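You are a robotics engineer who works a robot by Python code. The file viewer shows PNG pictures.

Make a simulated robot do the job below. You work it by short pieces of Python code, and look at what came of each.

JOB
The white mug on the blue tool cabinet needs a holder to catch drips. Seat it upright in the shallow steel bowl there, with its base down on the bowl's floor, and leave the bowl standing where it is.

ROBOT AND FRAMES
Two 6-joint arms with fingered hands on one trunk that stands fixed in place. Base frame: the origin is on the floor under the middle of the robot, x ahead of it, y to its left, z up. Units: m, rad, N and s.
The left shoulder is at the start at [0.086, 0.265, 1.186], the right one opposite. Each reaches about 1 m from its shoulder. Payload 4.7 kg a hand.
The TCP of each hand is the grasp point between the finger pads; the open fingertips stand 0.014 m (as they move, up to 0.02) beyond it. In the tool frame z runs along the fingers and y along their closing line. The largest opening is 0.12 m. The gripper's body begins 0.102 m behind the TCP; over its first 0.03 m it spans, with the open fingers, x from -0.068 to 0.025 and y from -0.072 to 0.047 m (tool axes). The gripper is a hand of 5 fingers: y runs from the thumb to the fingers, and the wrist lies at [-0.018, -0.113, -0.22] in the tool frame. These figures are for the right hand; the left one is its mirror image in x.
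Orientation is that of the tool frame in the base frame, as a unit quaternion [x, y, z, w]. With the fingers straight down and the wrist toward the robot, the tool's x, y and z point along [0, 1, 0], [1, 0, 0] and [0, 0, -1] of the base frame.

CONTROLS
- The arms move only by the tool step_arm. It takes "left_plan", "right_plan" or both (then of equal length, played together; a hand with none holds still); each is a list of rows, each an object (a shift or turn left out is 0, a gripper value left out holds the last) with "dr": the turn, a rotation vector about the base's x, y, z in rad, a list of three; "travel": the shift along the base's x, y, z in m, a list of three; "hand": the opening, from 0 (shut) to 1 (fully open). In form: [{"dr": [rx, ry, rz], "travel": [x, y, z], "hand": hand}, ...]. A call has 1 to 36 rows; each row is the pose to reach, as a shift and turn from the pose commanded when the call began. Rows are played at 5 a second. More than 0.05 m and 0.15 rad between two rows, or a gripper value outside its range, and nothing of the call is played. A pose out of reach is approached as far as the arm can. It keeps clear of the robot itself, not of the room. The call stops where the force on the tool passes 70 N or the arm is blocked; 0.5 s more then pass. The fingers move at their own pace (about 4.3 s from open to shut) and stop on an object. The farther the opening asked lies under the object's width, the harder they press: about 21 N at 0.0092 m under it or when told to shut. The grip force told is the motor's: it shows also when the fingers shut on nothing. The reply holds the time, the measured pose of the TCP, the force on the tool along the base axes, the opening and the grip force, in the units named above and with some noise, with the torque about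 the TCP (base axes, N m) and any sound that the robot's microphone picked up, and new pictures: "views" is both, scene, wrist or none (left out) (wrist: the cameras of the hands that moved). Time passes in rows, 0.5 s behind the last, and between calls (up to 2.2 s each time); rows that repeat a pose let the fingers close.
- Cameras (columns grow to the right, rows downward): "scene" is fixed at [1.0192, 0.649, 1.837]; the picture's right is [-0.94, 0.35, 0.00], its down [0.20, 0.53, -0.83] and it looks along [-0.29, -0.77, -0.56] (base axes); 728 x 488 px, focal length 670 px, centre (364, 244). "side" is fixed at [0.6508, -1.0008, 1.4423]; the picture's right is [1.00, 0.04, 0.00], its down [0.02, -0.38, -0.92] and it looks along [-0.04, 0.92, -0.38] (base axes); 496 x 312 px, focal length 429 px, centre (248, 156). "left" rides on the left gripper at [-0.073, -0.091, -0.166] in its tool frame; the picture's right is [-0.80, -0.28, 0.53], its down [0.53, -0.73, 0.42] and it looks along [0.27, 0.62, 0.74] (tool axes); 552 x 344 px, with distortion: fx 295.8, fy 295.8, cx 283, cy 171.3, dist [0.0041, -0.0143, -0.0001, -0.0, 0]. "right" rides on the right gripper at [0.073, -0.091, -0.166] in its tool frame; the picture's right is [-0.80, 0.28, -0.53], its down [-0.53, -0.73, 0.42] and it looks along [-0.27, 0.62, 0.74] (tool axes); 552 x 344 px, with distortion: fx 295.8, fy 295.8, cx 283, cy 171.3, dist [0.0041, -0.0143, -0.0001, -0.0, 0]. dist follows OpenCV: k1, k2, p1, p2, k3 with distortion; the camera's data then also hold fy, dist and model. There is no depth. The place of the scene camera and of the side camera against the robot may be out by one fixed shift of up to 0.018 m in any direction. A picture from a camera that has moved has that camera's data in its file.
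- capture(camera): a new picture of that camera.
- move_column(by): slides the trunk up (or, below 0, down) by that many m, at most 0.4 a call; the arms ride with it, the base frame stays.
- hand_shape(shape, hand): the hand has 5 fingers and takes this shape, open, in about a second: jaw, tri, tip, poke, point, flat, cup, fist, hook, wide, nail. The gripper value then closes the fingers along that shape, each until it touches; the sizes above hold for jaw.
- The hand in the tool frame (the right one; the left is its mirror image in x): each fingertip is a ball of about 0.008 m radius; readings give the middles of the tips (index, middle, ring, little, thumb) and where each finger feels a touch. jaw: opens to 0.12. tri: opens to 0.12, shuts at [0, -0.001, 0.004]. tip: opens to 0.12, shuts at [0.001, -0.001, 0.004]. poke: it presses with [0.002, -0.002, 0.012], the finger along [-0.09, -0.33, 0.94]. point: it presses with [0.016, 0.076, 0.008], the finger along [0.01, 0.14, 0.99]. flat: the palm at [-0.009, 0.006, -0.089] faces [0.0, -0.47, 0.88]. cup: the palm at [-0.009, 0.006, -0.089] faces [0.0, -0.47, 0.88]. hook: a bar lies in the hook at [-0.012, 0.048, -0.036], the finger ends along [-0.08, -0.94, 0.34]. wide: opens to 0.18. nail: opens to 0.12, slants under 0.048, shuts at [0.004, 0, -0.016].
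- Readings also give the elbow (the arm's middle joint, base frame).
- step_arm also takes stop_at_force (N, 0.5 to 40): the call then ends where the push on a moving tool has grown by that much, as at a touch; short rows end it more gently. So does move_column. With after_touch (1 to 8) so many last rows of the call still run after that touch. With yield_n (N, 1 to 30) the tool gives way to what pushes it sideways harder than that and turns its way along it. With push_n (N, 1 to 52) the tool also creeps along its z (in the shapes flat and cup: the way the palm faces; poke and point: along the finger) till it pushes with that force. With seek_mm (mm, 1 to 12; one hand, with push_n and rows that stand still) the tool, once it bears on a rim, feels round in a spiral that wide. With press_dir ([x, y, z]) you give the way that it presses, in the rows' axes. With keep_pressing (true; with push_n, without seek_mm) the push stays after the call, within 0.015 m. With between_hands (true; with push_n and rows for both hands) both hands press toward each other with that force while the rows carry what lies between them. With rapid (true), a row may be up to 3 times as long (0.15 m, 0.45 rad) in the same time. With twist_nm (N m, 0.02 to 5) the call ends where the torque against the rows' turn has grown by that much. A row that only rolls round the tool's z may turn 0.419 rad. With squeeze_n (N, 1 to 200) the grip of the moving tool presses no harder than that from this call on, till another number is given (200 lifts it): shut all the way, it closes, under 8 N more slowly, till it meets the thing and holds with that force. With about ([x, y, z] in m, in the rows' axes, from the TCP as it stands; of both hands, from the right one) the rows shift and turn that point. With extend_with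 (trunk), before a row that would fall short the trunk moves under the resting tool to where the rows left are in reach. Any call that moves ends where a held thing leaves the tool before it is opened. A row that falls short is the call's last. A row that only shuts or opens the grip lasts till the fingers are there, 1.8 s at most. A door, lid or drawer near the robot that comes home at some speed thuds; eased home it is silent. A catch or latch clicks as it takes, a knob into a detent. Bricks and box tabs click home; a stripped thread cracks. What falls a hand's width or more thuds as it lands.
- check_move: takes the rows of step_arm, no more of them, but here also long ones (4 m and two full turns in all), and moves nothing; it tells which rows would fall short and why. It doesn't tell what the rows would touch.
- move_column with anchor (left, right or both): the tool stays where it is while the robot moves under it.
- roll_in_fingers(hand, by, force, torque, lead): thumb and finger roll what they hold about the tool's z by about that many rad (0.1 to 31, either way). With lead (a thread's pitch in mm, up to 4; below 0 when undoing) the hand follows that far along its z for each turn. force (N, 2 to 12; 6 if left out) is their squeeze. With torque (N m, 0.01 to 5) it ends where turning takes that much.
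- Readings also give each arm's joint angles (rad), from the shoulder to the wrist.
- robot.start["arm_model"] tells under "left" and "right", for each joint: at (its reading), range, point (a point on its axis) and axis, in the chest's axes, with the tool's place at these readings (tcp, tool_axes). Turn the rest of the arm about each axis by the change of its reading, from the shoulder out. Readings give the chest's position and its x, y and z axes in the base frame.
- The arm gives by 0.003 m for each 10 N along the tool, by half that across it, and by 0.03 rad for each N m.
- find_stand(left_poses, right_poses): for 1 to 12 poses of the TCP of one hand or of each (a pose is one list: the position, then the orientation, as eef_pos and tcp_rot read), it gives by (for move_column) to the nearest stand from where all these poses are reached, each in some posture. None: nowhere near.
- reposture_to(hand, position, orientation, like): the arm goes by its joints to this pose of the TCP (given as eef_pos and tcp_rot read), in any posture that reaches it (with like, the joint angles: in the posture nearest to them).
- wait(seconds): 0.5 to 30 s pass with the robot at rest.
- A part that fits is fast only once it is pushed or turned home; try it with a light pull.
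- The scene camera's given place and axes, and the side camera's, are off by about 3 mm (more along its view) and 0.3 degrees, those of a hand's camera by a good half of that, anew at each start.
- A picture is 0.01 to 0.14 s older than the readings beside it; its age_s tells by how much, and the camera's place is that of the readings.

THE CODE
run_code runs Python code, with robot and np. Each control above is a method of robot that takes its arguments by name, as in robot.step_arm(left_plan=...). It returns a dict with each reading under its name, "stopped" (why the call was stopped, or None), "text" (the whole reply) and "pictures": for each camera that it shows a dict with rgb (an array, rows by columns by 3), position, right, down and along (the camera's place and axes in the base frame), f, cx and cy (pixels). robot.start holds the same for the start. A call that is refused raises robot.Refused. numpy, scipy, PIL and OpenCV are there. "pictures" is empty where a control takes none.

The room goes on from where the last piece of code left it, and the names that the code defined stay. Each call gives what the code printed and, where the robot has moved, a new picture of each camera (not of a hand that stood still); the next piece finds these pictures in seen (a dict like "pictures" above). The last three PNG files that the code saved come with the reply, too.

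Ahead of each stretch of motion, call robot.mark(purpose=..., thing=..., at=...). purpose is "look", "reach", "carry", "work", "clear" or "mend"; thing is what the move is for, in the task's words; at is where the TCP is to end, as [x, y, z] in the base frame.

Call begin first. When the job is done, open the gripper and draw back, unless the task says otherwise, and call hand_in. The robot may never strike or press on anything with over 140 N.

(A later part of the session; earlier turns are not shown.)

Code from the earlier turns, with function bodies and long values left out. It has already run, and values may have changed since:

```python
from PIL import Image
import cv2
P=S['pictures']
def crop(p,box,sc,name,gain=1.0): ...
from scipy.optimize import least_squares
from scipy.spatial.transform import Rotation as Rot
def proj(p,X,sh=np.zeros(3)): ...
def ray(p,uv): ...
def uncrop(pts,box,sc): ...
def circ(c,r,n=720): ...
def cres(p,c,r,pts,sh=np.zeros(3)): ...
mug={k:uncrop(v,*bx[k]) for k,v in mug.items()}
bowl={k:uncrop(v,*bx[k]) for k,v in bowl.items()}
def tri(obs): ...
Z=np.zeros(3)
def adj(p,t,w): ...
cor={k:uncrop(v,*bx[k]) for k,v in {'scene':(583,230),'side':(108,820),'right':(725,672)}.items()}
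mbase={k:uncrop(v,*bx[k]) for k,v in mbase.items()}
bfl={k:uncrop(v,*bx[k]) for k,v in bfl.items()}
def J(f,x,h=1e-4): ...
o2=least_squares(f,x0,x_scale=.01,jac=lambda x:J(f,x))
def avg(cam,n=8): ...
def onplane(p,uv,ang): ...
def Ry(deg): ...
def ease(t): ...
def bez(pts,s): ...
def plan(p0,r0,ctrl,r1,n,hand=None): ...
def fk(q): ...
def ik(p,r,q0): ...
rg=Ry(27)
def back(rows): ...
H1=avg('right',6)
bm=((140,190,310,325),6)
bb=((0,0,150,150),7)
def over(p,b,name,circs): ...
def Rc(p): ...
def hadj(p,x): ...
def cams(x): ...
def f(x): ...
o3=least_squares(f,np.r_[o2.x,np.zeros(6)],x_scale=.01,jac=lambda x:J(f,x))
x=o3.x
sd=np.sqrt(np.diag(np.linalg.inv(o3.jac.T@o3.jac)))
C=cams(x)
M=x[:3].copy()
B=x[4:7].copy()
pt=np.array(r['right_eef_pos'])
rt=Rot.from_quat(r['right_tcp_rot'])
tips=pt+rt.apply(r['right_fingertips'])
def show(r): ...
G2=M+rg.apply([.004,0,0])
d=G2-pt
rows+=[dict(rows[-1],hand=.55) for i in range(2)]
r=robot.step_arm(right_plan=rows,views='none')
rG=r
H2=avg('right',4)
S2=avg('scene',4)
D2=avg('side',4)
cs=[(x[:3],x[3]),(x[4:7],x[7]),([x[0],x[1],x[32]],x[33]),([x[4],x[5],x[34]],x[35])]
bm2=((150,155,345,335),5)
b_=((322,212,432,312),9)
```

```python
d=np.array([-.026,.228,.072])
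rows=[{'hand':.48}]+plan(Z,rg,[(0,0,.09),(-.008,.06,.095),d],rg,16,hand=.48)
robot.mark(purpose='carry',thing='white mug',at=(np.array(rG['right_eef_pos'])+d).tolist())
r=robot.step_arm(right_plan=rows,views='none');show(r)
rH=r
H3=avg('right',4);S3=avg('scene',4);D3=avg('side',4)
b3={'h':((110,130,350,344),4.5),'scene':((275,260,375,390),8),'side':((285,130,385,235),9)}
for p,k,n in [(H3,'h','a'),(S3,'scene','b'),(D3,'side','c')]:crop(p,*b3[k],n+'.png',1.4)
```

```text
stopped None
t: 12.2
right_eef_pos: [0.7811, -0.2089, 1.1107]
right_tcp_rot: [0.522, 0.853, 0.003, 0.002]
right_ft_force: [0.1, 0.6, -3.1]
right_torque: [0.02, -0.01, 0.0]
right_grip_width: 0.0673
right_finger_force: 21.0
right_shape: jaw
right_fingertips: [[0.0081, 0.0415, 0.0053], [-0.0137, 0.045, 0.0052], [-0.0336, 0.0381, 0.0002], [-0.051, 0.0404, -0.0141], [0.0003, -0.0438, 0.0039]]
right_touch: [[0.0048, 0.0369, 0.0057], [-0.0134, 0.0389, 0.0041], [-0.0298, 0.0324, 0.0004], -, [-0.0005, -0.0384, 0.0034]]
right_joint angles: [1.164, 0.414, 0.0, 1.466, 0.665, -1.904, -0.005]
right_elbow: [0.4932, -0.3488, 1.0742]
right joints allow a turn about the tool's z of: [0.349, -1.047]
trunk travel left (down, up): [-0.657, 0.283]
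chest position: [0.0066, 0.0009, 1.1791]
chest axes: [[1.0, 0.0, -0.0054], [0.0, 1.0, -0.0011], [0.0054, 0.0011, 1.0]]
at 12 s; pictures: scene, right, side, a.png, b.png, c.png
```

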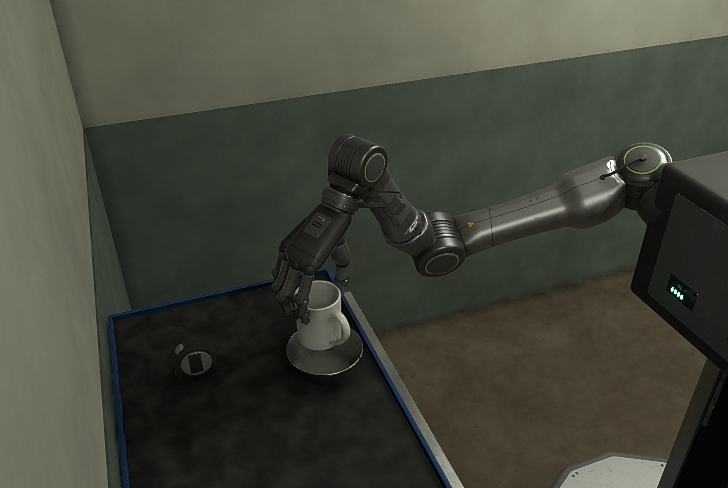

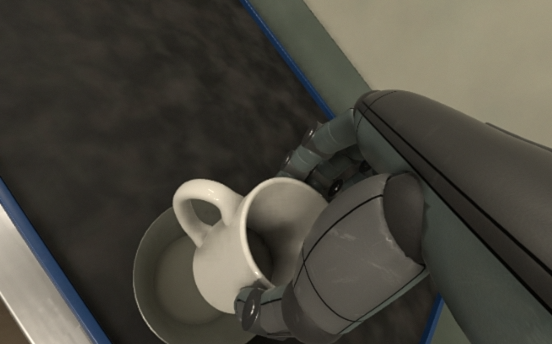

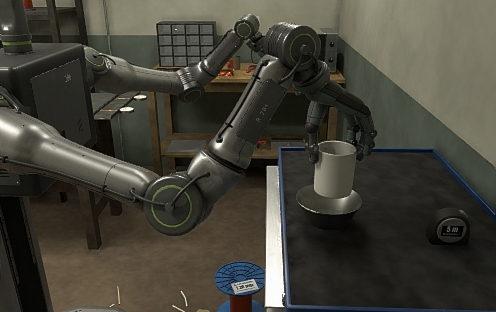

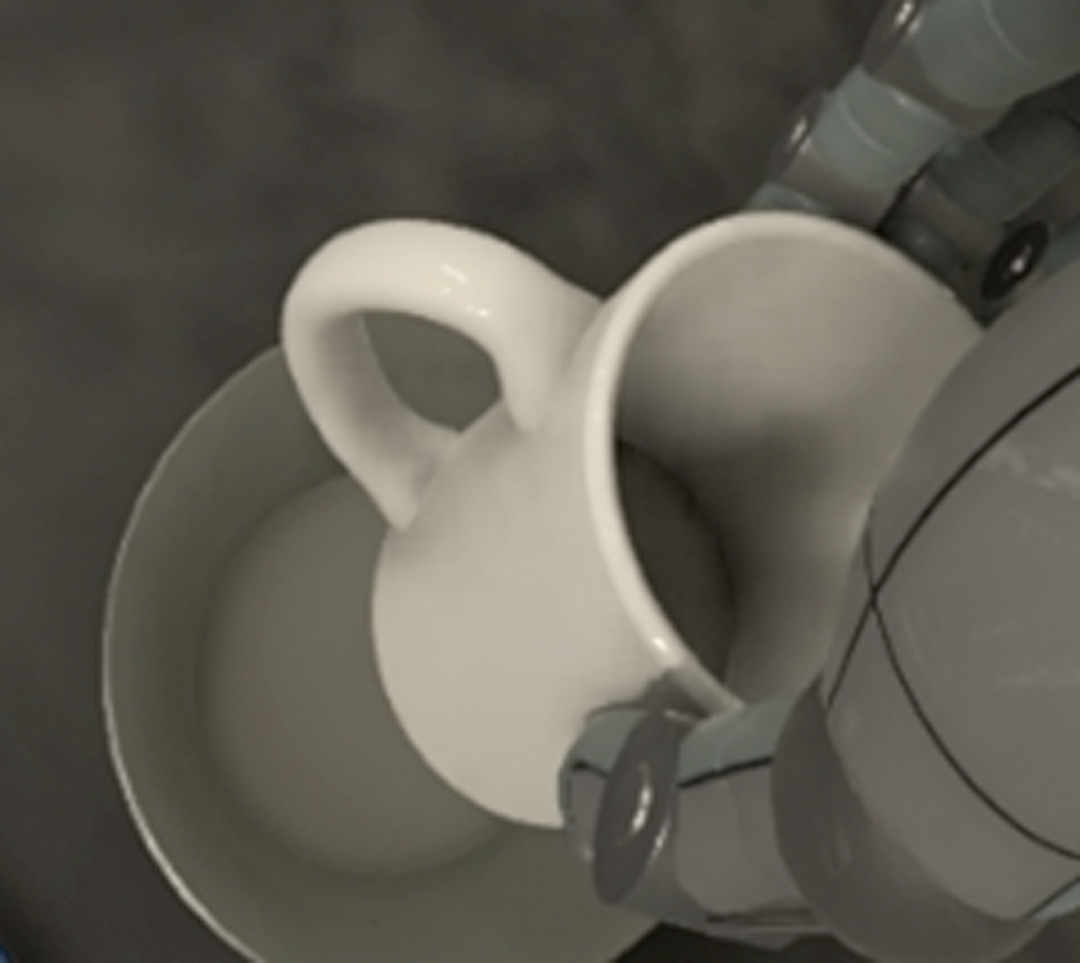

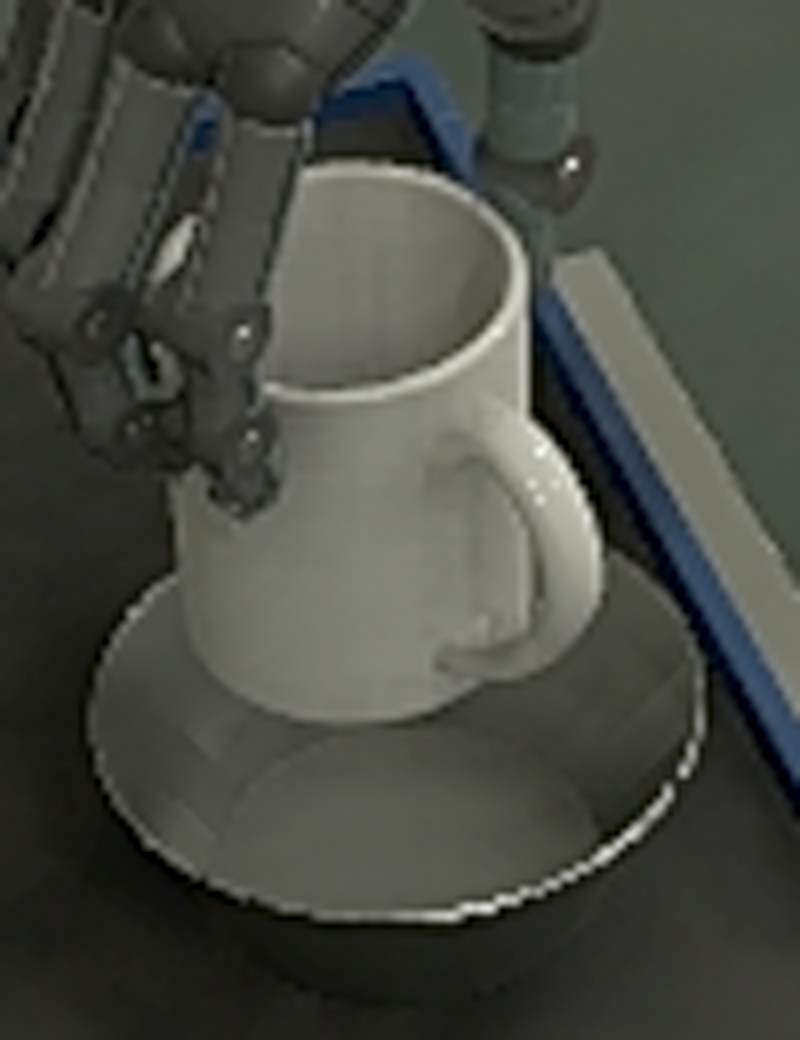

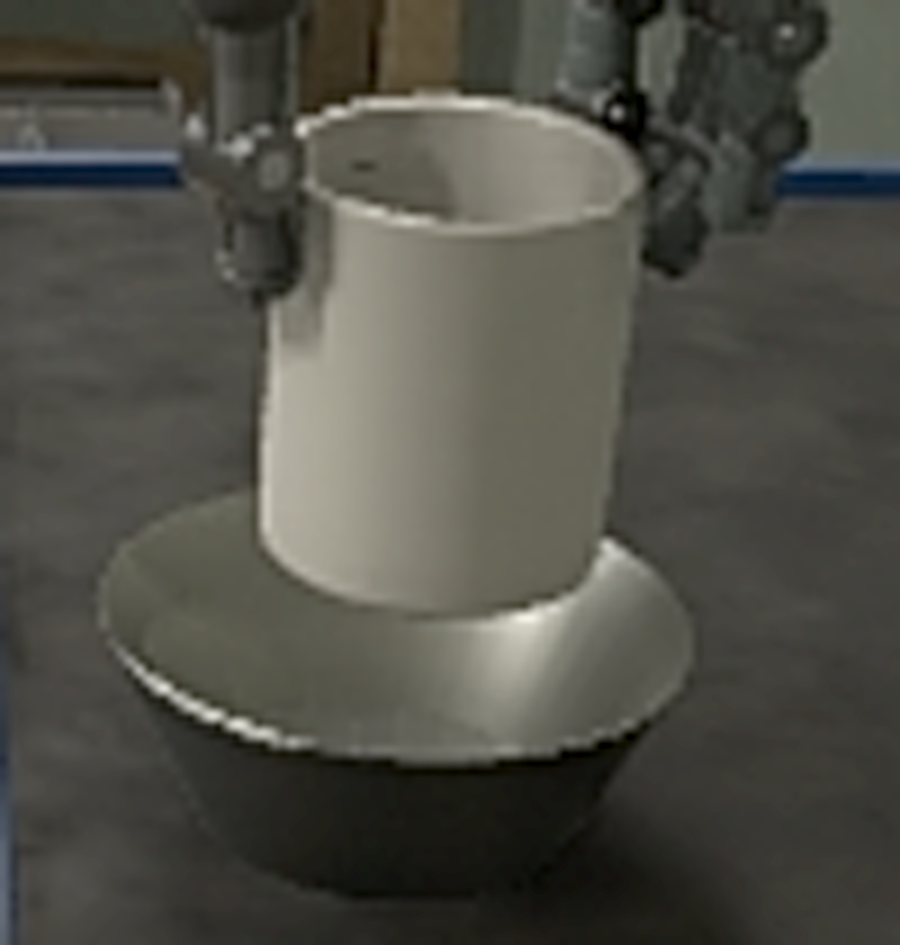

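```python
rim3={'h':[(597,440),(608,350),(645,280),(705,235),(770,222),(850,237),(930,285),(607,530),(635,605),(665,650)],
'scene':[(310,176),(370,168),(440,183),(500,228),(518,280),(490,340),(420,383),(340,396),(275,391)],
'side':[(315,128),(370,108),(440,101),(520,107),(600,137),(636,178),(605,211),(530,226),(450,224),(370,210),(320,188)]}
base3={'h':[(374,620),(388,700),(425,765),(480,808),(540,826)],'scene':[(200,660),(240,700),(300,721),(360,724),(420,712)],'side':[(266,552),(305,588),(370,610),(450,618),(530,610),(585,585)]}
bowl3=uncrop([(270,350),(205,405),(145,490),(113,580),(106,670),(122,780),(165,870),(235,942)],*b3['h'])
bfl3=uncrop([(330,478),(260,520),(215,590),(200,680),(225,775),(290,845),(390,877),(470,855)],*b3['h'])
rim3={k:uncrop(v,*b3[k]) for k,v in rim3.items()};base3={k:uncrop(v,*b3[k]) for k,v in base3.items()}
def tcirc(c,r_,w,h,n=720): return np.array(c)+Rot.from_rotvec([w[0],w[1],0]).apply(circ([0,0,h],r_,n))
def pres(p,X,pts):
    q=proj(p,X);return np.array([cv2.pointPolygonTest((q*100).astype(np.float32),(float(u*100),float(v*100)),True)/100 for u,v in pts])
Hm=x[2]-x[32]
def cams3(y):return {'h':adj(hadj(H3,x),y[5:8],y[8:11]),'scene':C['scene'],'side':C['side']}
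def g(y):
    c=cams3(y);r_=[]
    for k in c:
        r_+=list(pres(c[k],tcirc(y[:3],x[3],y[3:5],Hm),rim3[k]))+list(pres(c[k],tcirc(y[:3],x[33],y[3:5],0),base3[k]))
    r_+=list(cres(c['h'],B,x[7],bowl3))+list(cres(c['h'],[B[0],B[1],x[34]],x[35],bfl3)/2)
    return np.r_[np.array(r_)/.5,y[5:8]/.0015,y[8:11]/.003]
o4=least_squares(g,np.r_[.781,-.214,1.038,np.zeros(8)],x_scale=.01,jac=lambda y:J(g,y));y=o4.x
print(y.round(4),np.sqrt(np.diag(np.linalg.inv(o4.jac.T@o4.jac))).round(4),o4.fun.std(),np.abs(o4.fun).max())
print('base - bowl',y[:2]-B[:2],'tilt deg',np.degrees(y[3:5]))
c3=cams3(y)
print(cres(c3['h'],[B[0],B[1],x[34]],x[35],bfl3).round(1))
hc3={'h':[(555,350),(500,290),(420,265),(350,278),(322,330),(345,400),(385,455),(425,485)],'scene':[(455,435),(495,430),(540,480),(568,550),(560,620),(515,662),(460,660)]}
Rm=Rot.from_rotvec([y[3],y[4],0])
def onpl(p,uv,ang):
    u=Rm.apply([np.cos(ang),np.sin(ang),0]);zz=Rm.apply([0,0,1]);n=np.cross(zz,u)
    d=ray(p,uv);t=((y[:3]-p['position'])@n)/(d@n);X=p['position']+t*d-y[:3]
    return X@u,X@zz+.003
for a in (110,113,116,119):
    print(a)
    for k in hc3: print(k,[tuple((np.array(onpl(c3[k],uv,np.radians(a)))*1000).round().astype(int).tolist()) for uv in uncrop(hc3[k],*b3[k])])
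```

```text
[ 0.7833 -0.2168  1.0362 -0.0117  0.0079  0.0012 -0.0019 -0.0004 -0.0012
  0.0015 -0.0006] [0.0002 0.0004 0.0002 0.0042 0.0032 0.0006 0.0006 0.0006 0.0021 0.0023
 0.0029] 0.7002719641369766 1.5814068513957933
base - bowl [ 0.00571847 -0.007779  ] tilt deg [-0.66938672  0.45027455]
[-0.3 -0.7  0.2  1.3  1.6  1.3 -0.6 -0.9]
110
h [(40, 74), (52, 79), (63, 71), (70, 56), (68, 37), (58, 20), (46, 11), (37, 11)]
scene [(37, 76), (51, 87), (66, 83), (74, 69), (71, 48), (55, 25), (36, 11)]
113
h [(41, 78), (52, 83), (63, 77), (69, 63), (68, 44), (58, 27), (47, 17), (38, 15)]
scene [(35, 73), (48, 83), (62, 78), (70, 64), (66, 42), (52, 20), (33, 9)]
116
h [(41, 82), (53, 88), (63, 82), (70, 69), (68, 51), (59, 34), (47, 23), (38, 20)]
scene [(33, 71), (45, 80), (58, 74), (66, 59), (63, 38), (49, 17), (31, 6)]
119
h [(42, 85), (54, 92), (64, 88), (70, 76), (69, 59), (59, 41), (48, 29), (39, 25)]
scene [(31, 69), (43, 77), (55, 70), (63, 55), (60, 34), (46, 13), (30, 4)]
at 12 s; pictures: none, as the robot has not moved
```

```python
zs=[.004,.012,.022,.032,.042,.05,.055,.059,.062,.064]+list(np.arange(.0652,.0735,.001))
rows=[{'travel':[-.003*min(1,z/.04),.0015*min(1,z/.04),-float(z)]} for z in zs]
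robot.mark(purpose='carry',thing='white mug',at=[.778,-.2075,1.041])
r=robot.step_arm(right_plan=rows,stop_at_force=3,views='none');show(r)
rL=r
H4=avg('right',4);S4=avg('scene',4);D4=avg('side',4)
b4={'h':((110,130,350,344),4.5),'scene':((275,285,375,390),9),'side':((285,150,385,235),9)}
for p,k,n in [(H4,'h','a'),(S4,'scene','b'),(D4,'side','c')]:crop(p,*b4[k],n+'.png',1.4)
```

```text
stopped stopped in row 15 (right hand): the force on the tool changed by as much as was asked; the commanded pose now lies on the row's line, as far along as the tool got
t: 16.5
right_eef_pos: [0.7764, -0.2076, 1.0452]
right_tcp_rot: [0.522, 0.853, 0.004, 0.001]
right_ft_force: [0.7, -0.7, -2.5]
right_torque: [0.02, -0.01, 0.0]
right_grip_width: 0.0668
right_finger_force: 20.5
right_shape: jaw
right_fingertips: [[0.0081, 0.0415, 0.0053], [-0.013, 0.0451, 0.0053], [-0.0336, 0.0381, 0.0002], [-0.051, 0.0404, -0.0141], [0.0001, -0.0437, 0.004]]
right_touch: [[0.0053, 0.0373, 0.0046], [-0.0124, 0.0385, 0.005], [-0.0304, 0.0318, 0.0003], -, [-0.0007, -0.0376, 0.0039]]
right_joint angles: [1.044, 0.377, 0.0, 1.527, 0.621, -1.848, -0.03]
right_elbow: [0.4709, -0.3515, 1.0214]
right joints allow a turn about the tool's z of: [0.698, -1.222]
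trunk travel left (down, up): [-0.657, 0.283]
chest position: [0.0065, 0.0009, 1.179]
chest axes: [[1.0, 0.0001, -0.0054], [-0.0001, 1.0, -0.0012], [0.0054, 0.0012, 1.0]]
stopped in row 15 (right hand): the force on the tool changed by as much as was asked; the commanded pose now lies on the row's line, as far along as the tool got
at 17 s; pictures: scene, right, side, a.png, b.png, c.png
```

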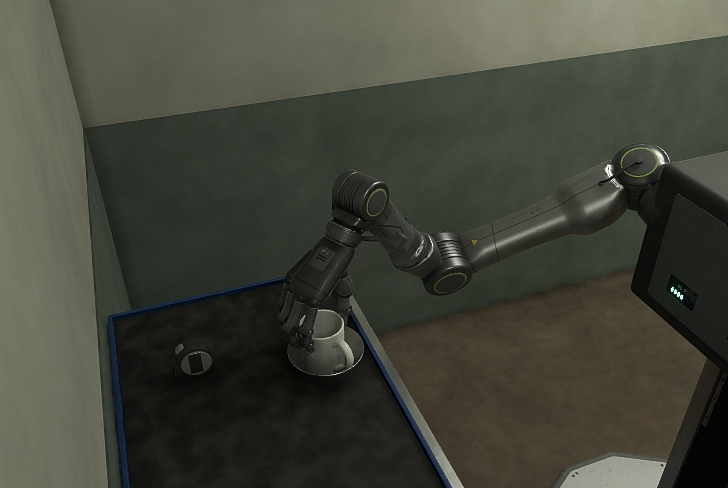

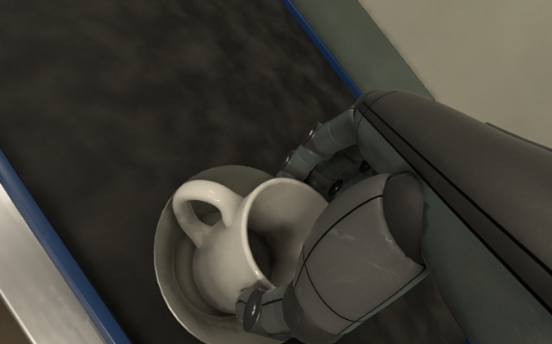

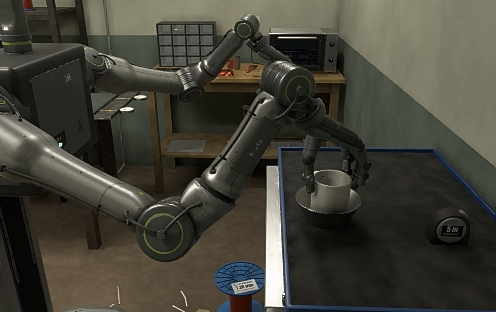

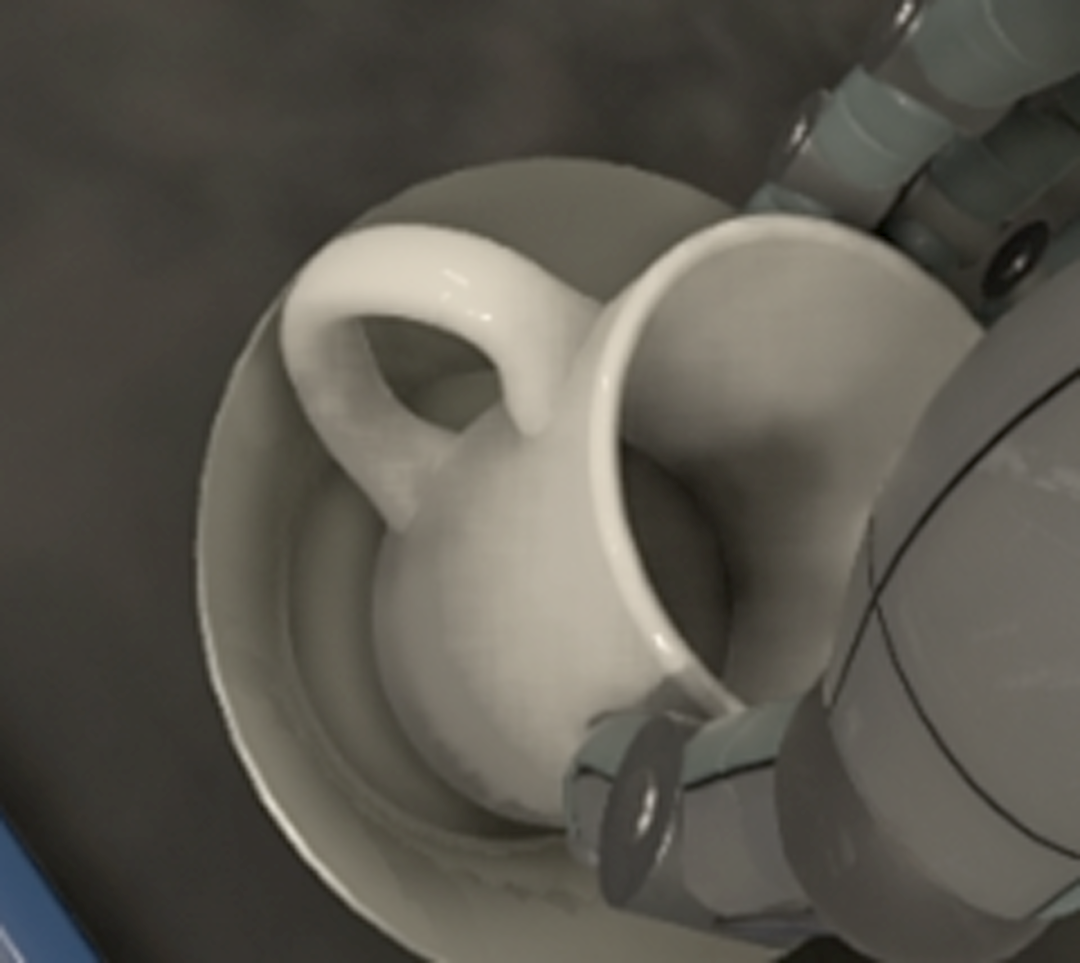

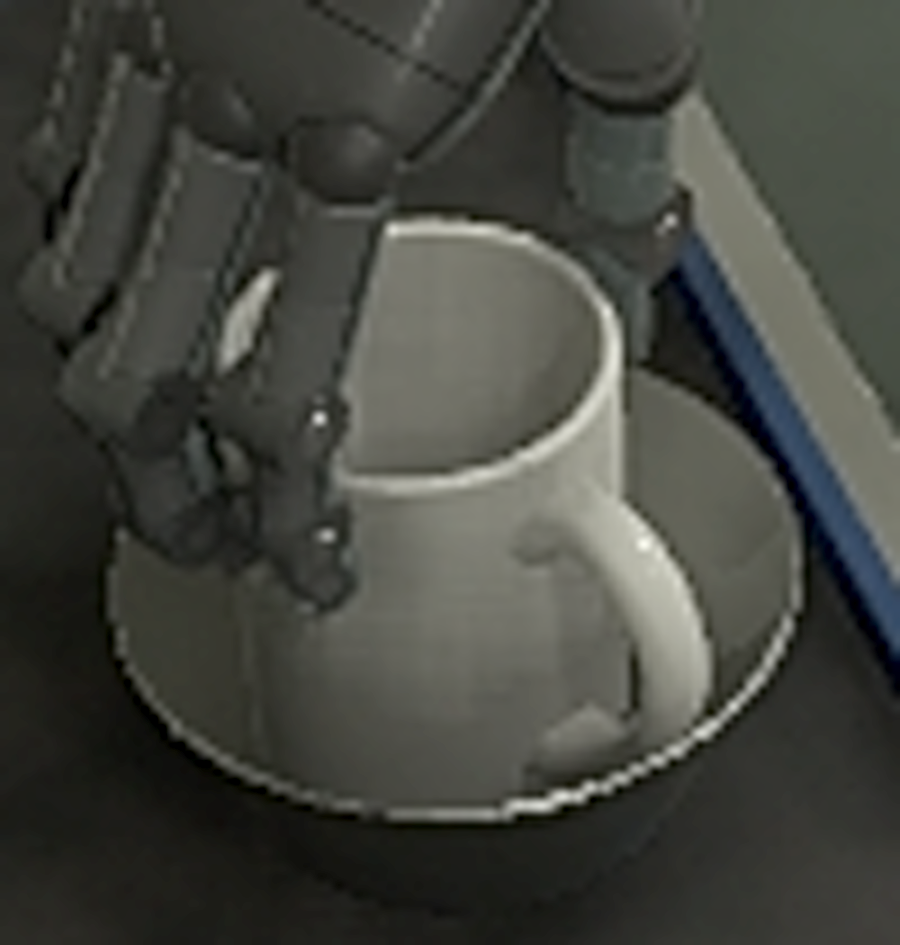

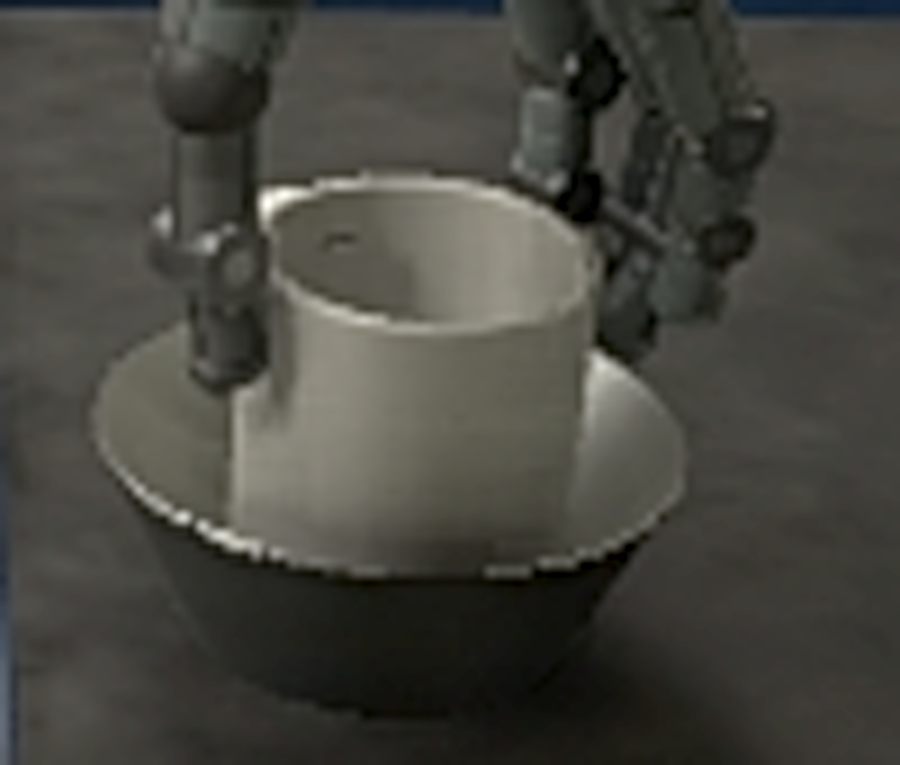

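```python
rim4={'h':[(602,440),(613,352),(650,282),(708,238),(772,225),(850,239),(930,287),(612,530),(638,605),(668,650)],
'scene':[(390,230),(450,226),(520,241),(580,285),(610,345),(590,408),(520,460),(430,484),(355,481)],
'side':[(272,222),(320,195),(400,183),(480,192),(550,220),(590,265),(565,305),(490,328),(410,328),(330,306),(285,275)]}
base4={'h':[(374,620),(388,700),(425,765),(480,808),(540,826)]}
bowl4={'h':[(720,204),(640,171),(550,159),(460,171),(380,205),(270,312),(222,410),(199,530),(208,660),(255,785),(320,875),(395,942)],
'scene':[(118,540),(113,610),(160,715),(260,785),(400,815),(540,805),(680,750),(775,650),(802,560),(770,465),(700,402),(645,373)],
'side':[(175,330),(115,370),(95,420),(125,475),(200,530),(300,563),(400,573),(520,570),(620,540),(680,485),(670,420),(615,365)]}
rim4,base4,bowl4=[{k:uncrop(v,*b4[k]) for k,v in d_.items()} for d_ in (rim4,base4,bowl4)]
def fitall(H,rim,base,bw):
    def cc(y):return {'h':adj(hadj(H,x),y[5:8],y[8:11]),'scene':C['scene'],'side':C['side']}
    def g(y):
        c=cc(y);r_=[]
        for k in c:
            r_+=list(pres(c[k],tcirc(y[:3],x[3],y[3:5],Hm),rim[k]))+list(pres(c[k],tcirc(y[11:14],x[7],y[14:16],0),bw[k]))
            if k in base:r_+=list(pres(c[k],tcirc(y[:3],x[33],y[3:5],0),base[k]))
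        return np.r_[np.array(r_)/.5,y[5:8]/.0015,y[8:11]/.003]
    o=least_squares(g,np.r_[.779,-.214,.97,np.zeros(8),B,0,0],x_scale=.01,jac=lambda y:J(g,y));y=o.x
    print(y.round(4),np.sqrt(np.diag(np.linalg.inv(o.jac.T@o.jac))).round(4),o.fun.std())
    print('mug base over its old height',y[2]-x[32],'tilt',np.degrees(y[3:5]),'offset',y[:2]-y[11:13],'bowl moved',y[11:14]-B,'tilt',np.degrees(y[14:16]))
    return y,cc(y)
y4,c4=fitall(H4,rim4,base4,bowl4)
fl=uncrop([(315,490),(295,550),(292,630),(315,715),(370,790),(440,828),(520,840),(440,382),(480,370)],*b4['h'])
def g2(v): return np.r_[cres(c4['h'],[y4[11],y4[12],v[0]],v[1],fl),cres(c3['h'],[B[0],B[1],v[0]],v[1],bfl3),np.concatenate([cres(C[k],[B[0],B[1],v[0]],v[1],bfl[k]) for k in bfl])]
o=least_squares(g2,[.965,.044],jac=lambda v:J(g2,v));print(o.x,o.fun.round(1))
```

```text
[ 0.7799 -0.2151  0.9709 -0.0026  0.0101  0.0011 -0.0013 -0.0002 -0.0009
 -0.0003 -0.0005  0.7769 -0.2066  1.0133 -0.0002  0.0014] [0.0004 0.0005 0.0003 0.0047 0.0038 0.0006 0.0006 0.0006 0.0027 0.0026
 0.0029 0.0002 0.0004 0.0003 0.0064 0.0062] 0.6840952927077623
mug base over its old height 0.004391300569239864 tilt [-0.14887258  0.5813065 ] offset [ 0.00298428 -0.00851438] bowl moved [-0.00064423  0.00234246 -0.0000043 ] tilt [-0.01006271  0.08104506]
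[0.96549019 0.04347004] [ 0.4  0.6  0.8  0.2 -0.4  0.1 -0.1  0.5 -0.3 -0.4 -0.9 -0.1  0.8  1.1
  0.8 -0.9 -1.1 -0.2  0.1  0.5  0.6  0.  -0.6 -0.2  0.3  0.9  0.9  0.8
  0.1  0.   0.3  0.3  0.2 -0.1 -0.2 -1.  -0.7 -0.6 -1.1]
at 17 s; pictures: none, as the robot has not moved
```

```python
rows=[{'travel':[.12*min(z,.004),-.28*min(z,.004),-float(z)]} for z in np.arange(.001,.0071,.00075)]
robot.mark(purpose='carry',thing='white mug',at=[.777,-.2085,1.042])
r=robot.step_arm(right_plan=rows,stop_at_force=7,views='none');show(r)
H5=avg('right',4);S5=avg('scene',4);D5=avg('side',4)
for p,k,n in [(H5,'h','a'),(S5,'scene','b'),(D5,'side','c')]:crop(p,*b4[k],n+'.png',1.4)
print(H4['position'],H5['position'])
```

```text
stopped stopped in row 8 (right hand): the force on the tool changed by as much as was asked; the commanded pose now lies on the row's line, as far along as the tool got
t: 18.6
right_eef_pos: [0.7781, -0.2084, 1.045]
right_tcp_rot: [0.522, 0.853, 0.004, 0.001]
right_ft_force: [0.6, 0.6, 0.2]
right_torque: [0.08, 0.01, 0.05]
right_grip_width: 0.0674
right_finger_force: 21.4
right_shape: jaw
right_fingertips: [[0.0067, 0.0413, 0.0051], [-0.013, 0.0451, 0.0053], [-0.0336, 0.0381, 0.0002], [-0.051, 0.0404, -0.0141], [0.0001, -0.0437, 0.004]]
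right_touch: [[0.004, 0.0361, 0.0053], [-0.0116, 0.0394, 0.0051], [-0.0292, 0.0312, 0.0001], -, [-0.0007, -0.0379, 0.0041]]
right_joint angles: [1.044, 0.379, 0.0, 1.52, 0.623, -1.843, -0.033]
right_elbow: [0.4717, -0.3503, 1.024]
right joints allow a turn about the tool's z of: [0.698, -1.222]
trunk travel left (down, up): [-0.657, 0.283]
chest position: [0.0054, 0.0019, 1.1787]
chest axes: [[1.0, -0.0001, -0.0049], [0.0001, 1.0, -0.0014], [0.0049, 0.0014, 1.0]]
stopped in row 8 (right hand): the force on the tool changed by as much as was asked; the commanded pose now lies on the row's line, as far along as the tool got
[ 0.6621 -0.1847  1.2106] [ 0.6629 -0.1862  1.2105]
at 19 s; pictures: scene, side, a.png, b.png, c.png
```

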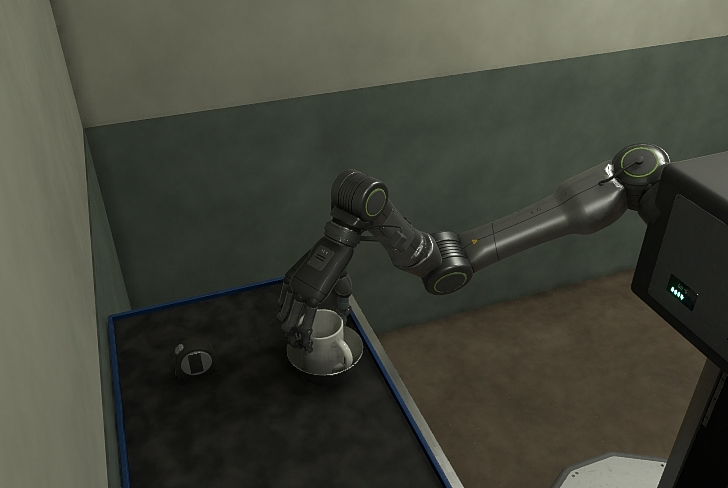

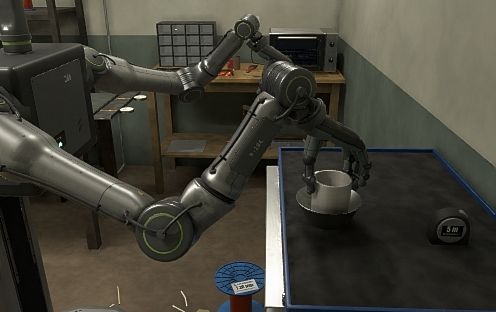

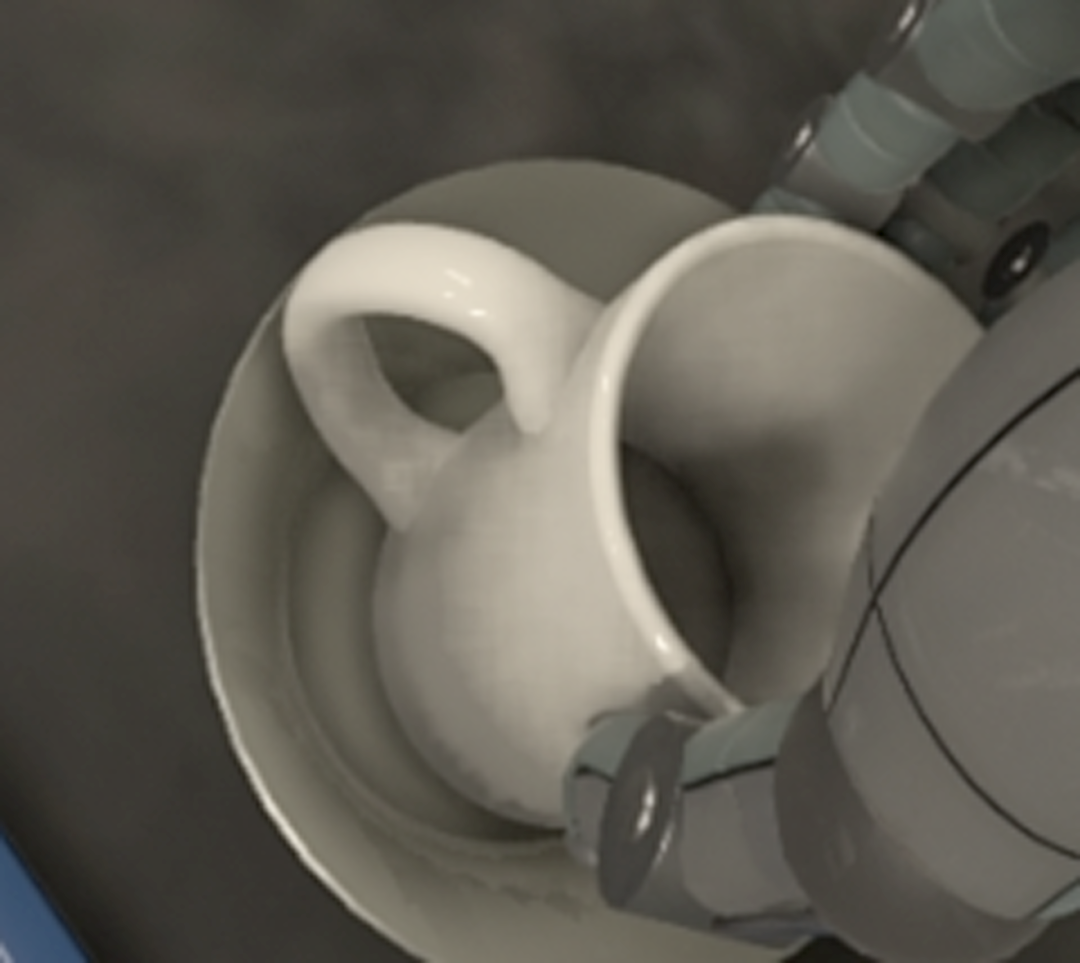

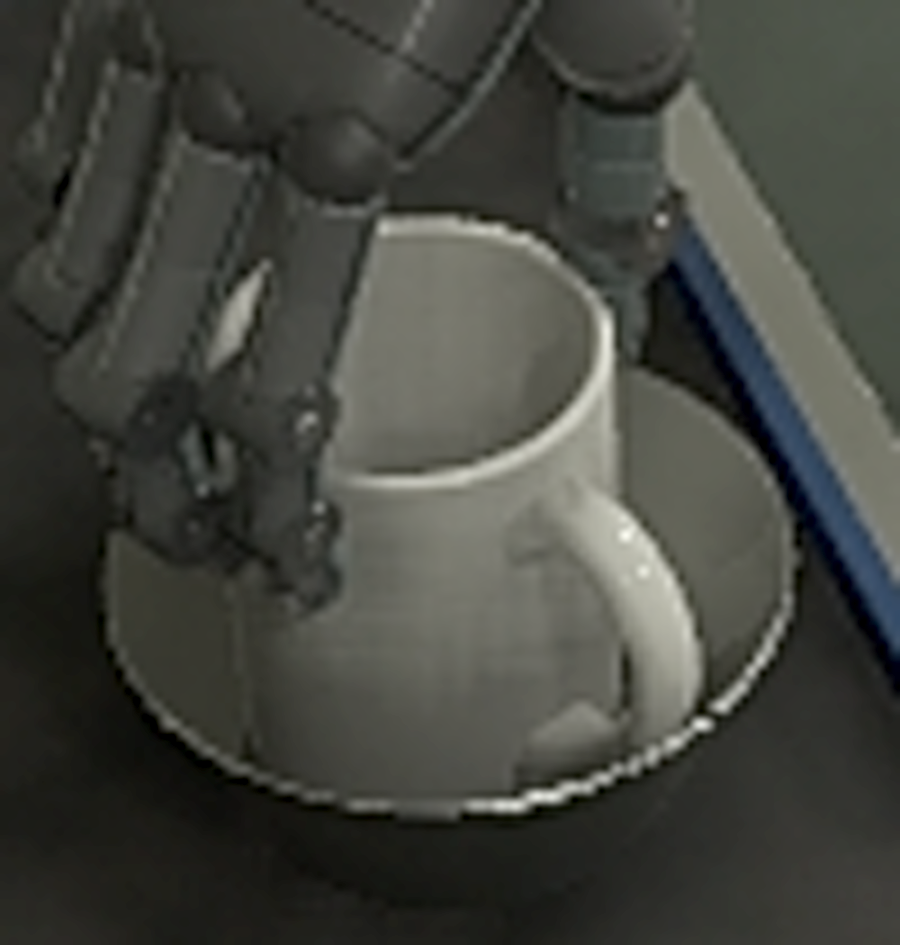

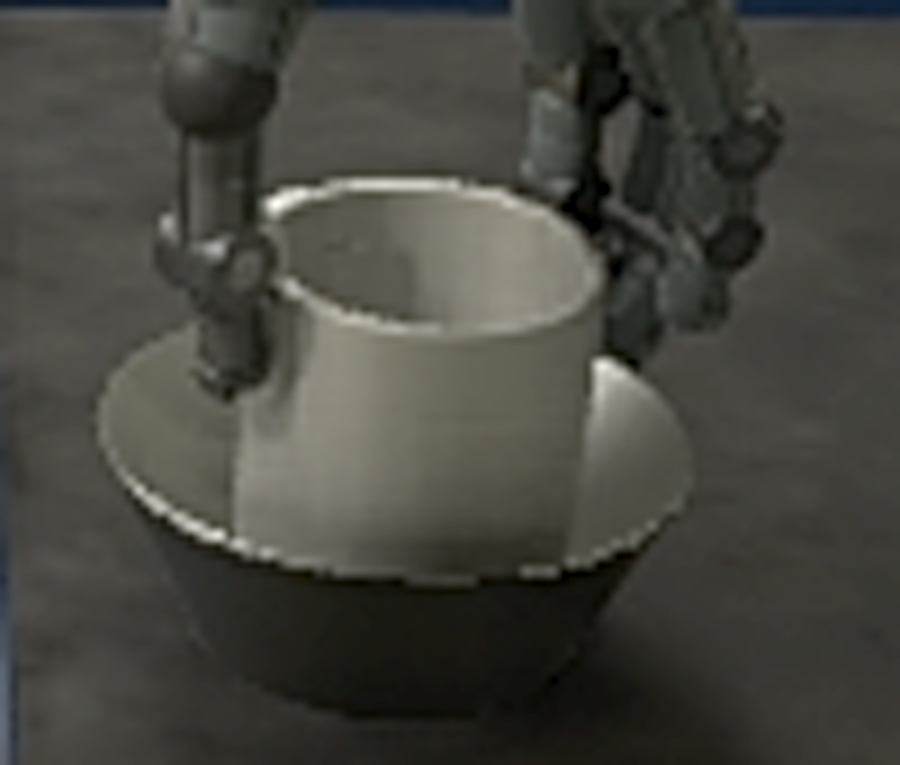

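```python
u=np.array([np.cos(np.radians(113)),np.sin(np.radians(113)),0]);ax=np.cross([0,0,1],-u)
rows=[{'dr':(ax*.042*ease(i/6)).tolist()} for i in range(1,7)]
rows+=[rows[-1]]*2
robot.mark(purpose='work',thing='white mug',at=[.7787,-.21,1.043])
r=robot.step_arm(right_plan=rows,about=(u*.0395+[0,0,-.034]).tolist(),push_n=5,views='none');show(r)
H6=avg('right',4);S6=avg('scene',4);D6=avg('side',4)
for p,k,n in [(H6,'h','a'),(S6,'scene','b'),(D6,'side','c')]:crop(p,*b4[k],n+'.png',1.4)
```

```text
stopped None
t: 20.4
right_eef_pos: [0.7789, -0.2087, 1.0452]
right_tcp_rot: [0.52, 0.854, 0.013, -0.014]
right_ft_force: [-0.8, 1.2, 1.8]
right_mean force: [-0.25, 1.63, 2.7]
right_torque: [-0.02, -0.1, 0.0]
right_grip_width: 0.0674
right_finger_force: 21.0
right_shape: jaw
right_fingertips: [[0.0067, 0.0413, 0.0051], [-0.0131, 0.0447, 0.0038], [-0.0318, 0.0379, 0.0], [-0.051, 0.0404, -0.0141], [0.0001, -0.0437, 0.004]]
right_touch: [[0.0052, 0.0368, 0.0041], [-0.0131, 0.0377, 0.0047], [-0.0294, 0.0323, 0.0], -, [-0.0002, -0.0381, 0.0041]]
right_joint angles: [1.044, 0.394, 0.0, 1.501, 0.668, -1.829, -0.016]
right_elbow: [0.4734, -0.3566, 1.0259]
right joints allow a turn about the tool's z of: [0.698, -1.222]
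trunk travel left (down, up): [-0.657, 0.283]
chest position: [0.0052, 0.002, 1.1788]
chest axes: [[1.0, 0.0001, -0.0047], [-0.0001, 1.0, -0.0015], [0.0047, 0.0015, 1.0]]
at 20 s; pictures: scene, side, a.png, b.png, c.png
```

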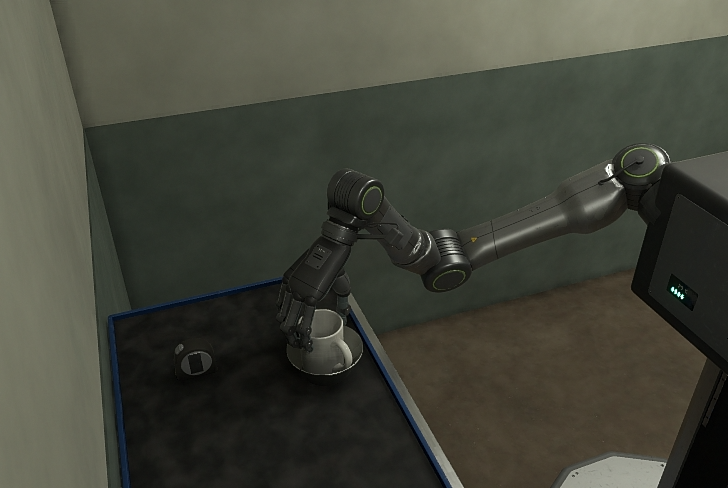

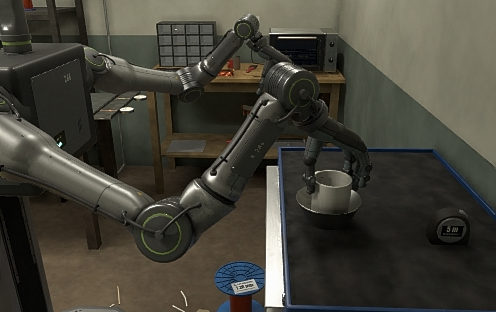

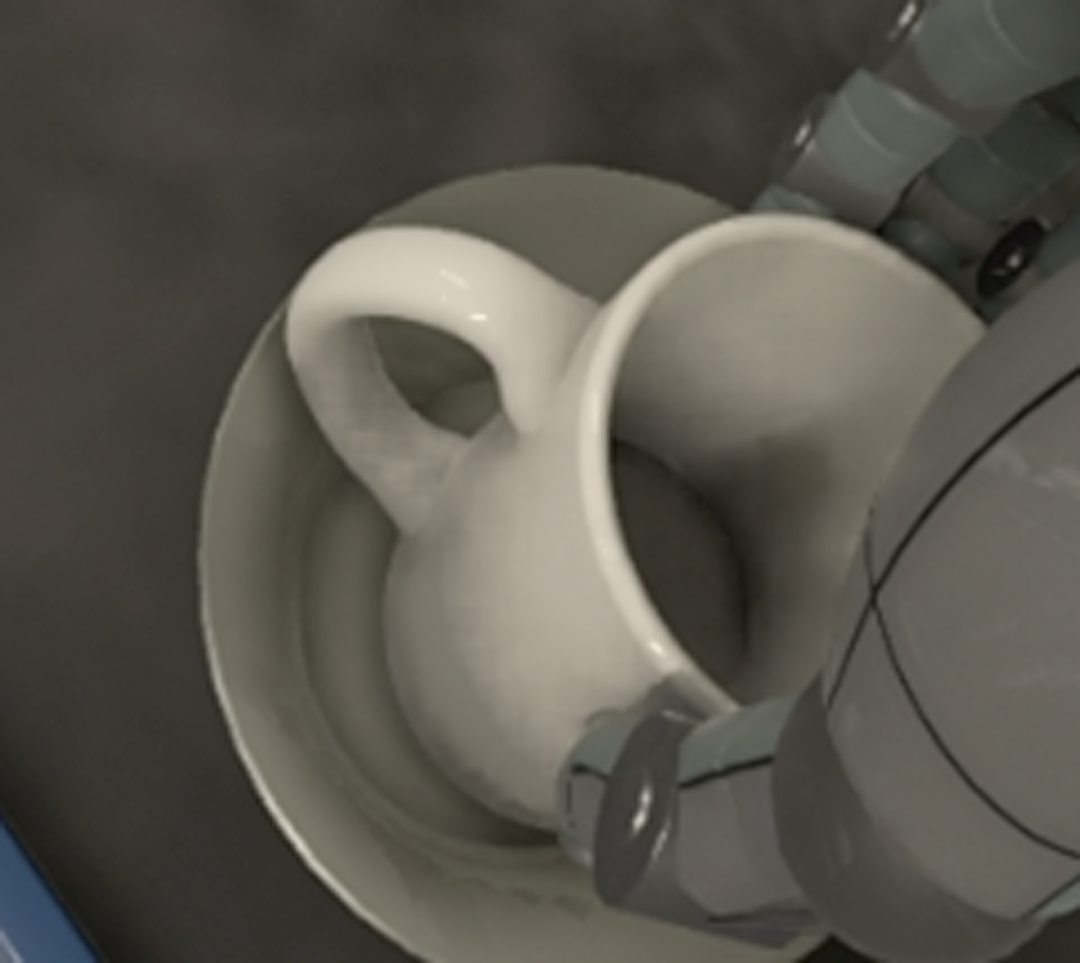

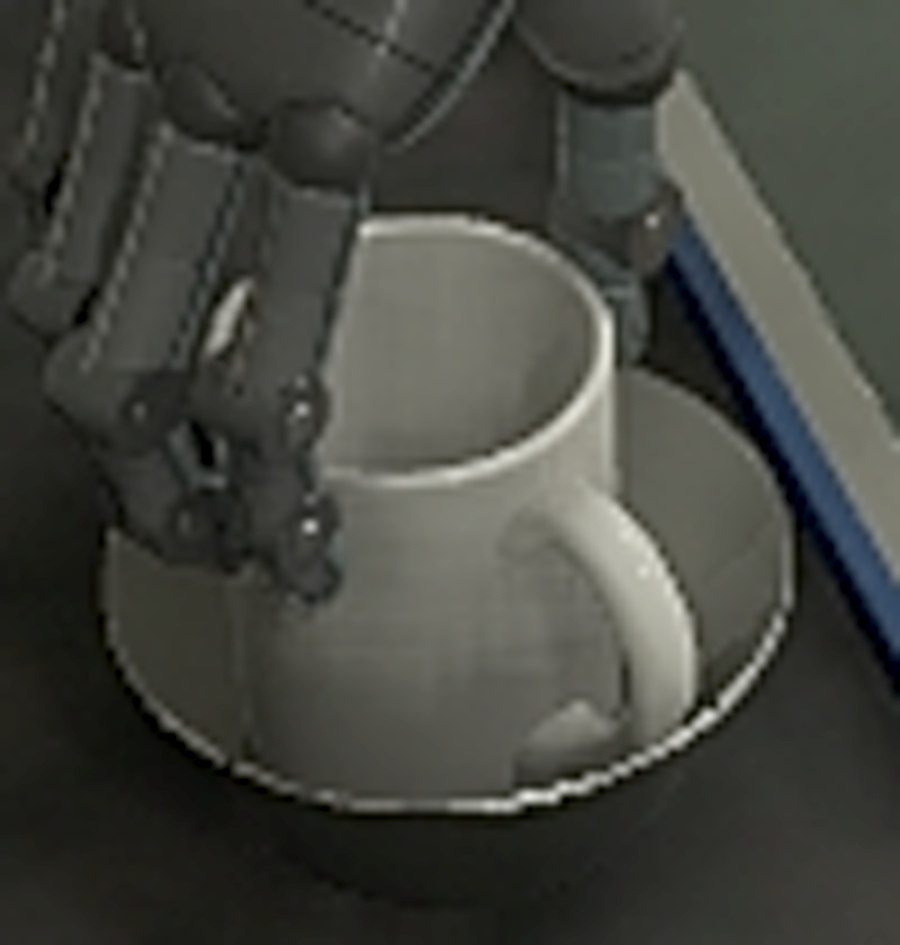

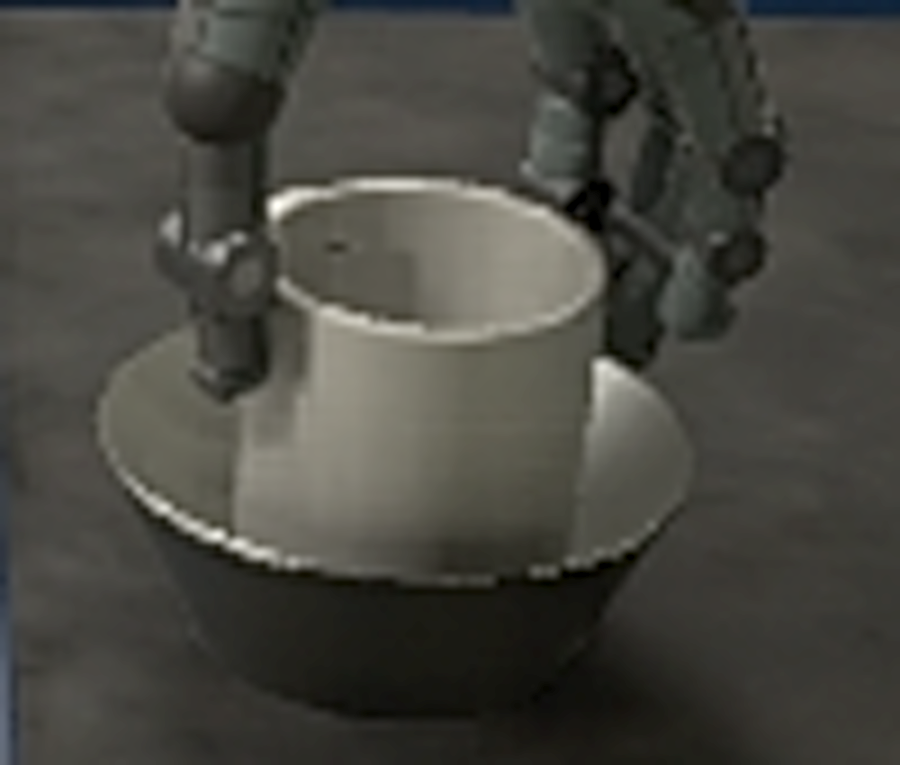

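```python
d=np.array([-.05,-.13,.115])
rows=[{'hand':.88}]+plan(Z,rg,[(0,0,.08),(0,-.005,.115),d],rg,11,hand=1.0)
ck=robot.check_move(right_plan=rows)['text'];print(ck)
if ck.startswith('every row'):
    robot.mark(purpose='clear',thing='white mug',at=(np.array(r['right_eef_pos'])+d).tolist())
    r=robot.step_arm(right_plan=rows,views='none');show(r)
    H7=avg('right',4);S7=avg('scene',4);D7=avg('side',4)
    uv=proj(H7,[.779,-.212,1.02])[0];print(uv)
    u0=int(max(0,uv[0]-105));v0=int(max(0,uv[1]-90))
    b7=dict(b4,h=((u0,v0,u0+210,v0+180),5))
    for p,k,n in [(H7,'h','a'),(S7,'scene','b'),(D7,'side','c')]:crop(p,*b7[k],n+'.png',1.4)
```

```text
every row is in reach
right fingertips at the last pose, as now bent (base frame): [[0.764, -0.315, 1.154], [0.774, -0.332, 1.154], [0.778, -0.352, 1.157], [0.788, -0.368, 1.17], [0.69, -0.36, 1.154]]
stopped None
t: 25.4
right_eef_pos: [0.7271, -0.339, 1.1571]
right_tcp_rot: [0.521, 0.853, 0.014, -0.016]
right_ft_force: [0.3, -0.4, 0.1]
right_torque: [-0.01, -0.03, 0.03]
right_grip_width: 0.1129
right_finger_force: 0.1
right_shape: jaw
right_fingertips: [[0.007, 0.0674, 0.0041], [-0.0129, 0.0684, 0.0047], [-0.0333, 0.069, 0.0009], [-0.0495, 0.0637, -0.0205], [0.0002, -0.0688, 0.0023]]
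right_joint angles: [1.117, 0.742, 0.0, 1.529, 1.03, -1.923, 0.037]
right_elbow: [0.4514, -0.4775, 1.1116]
right joints allow a turn about the tool's z of: [0.349, -0.698]
trunk travel left (down, up): [-0.657, 0.283]
chest position: [0.0055, -0.0, 1.1792]
chest axes: [[1.0, 0.0001, -0.0049], [-0.0001, 1.0, -0.0005], [0.0049, 0.0005, 1.0]]
[182.71804435 155.97727971]
at 26 s; pictures: scene, right, side, a.png, b.png, c.png
```

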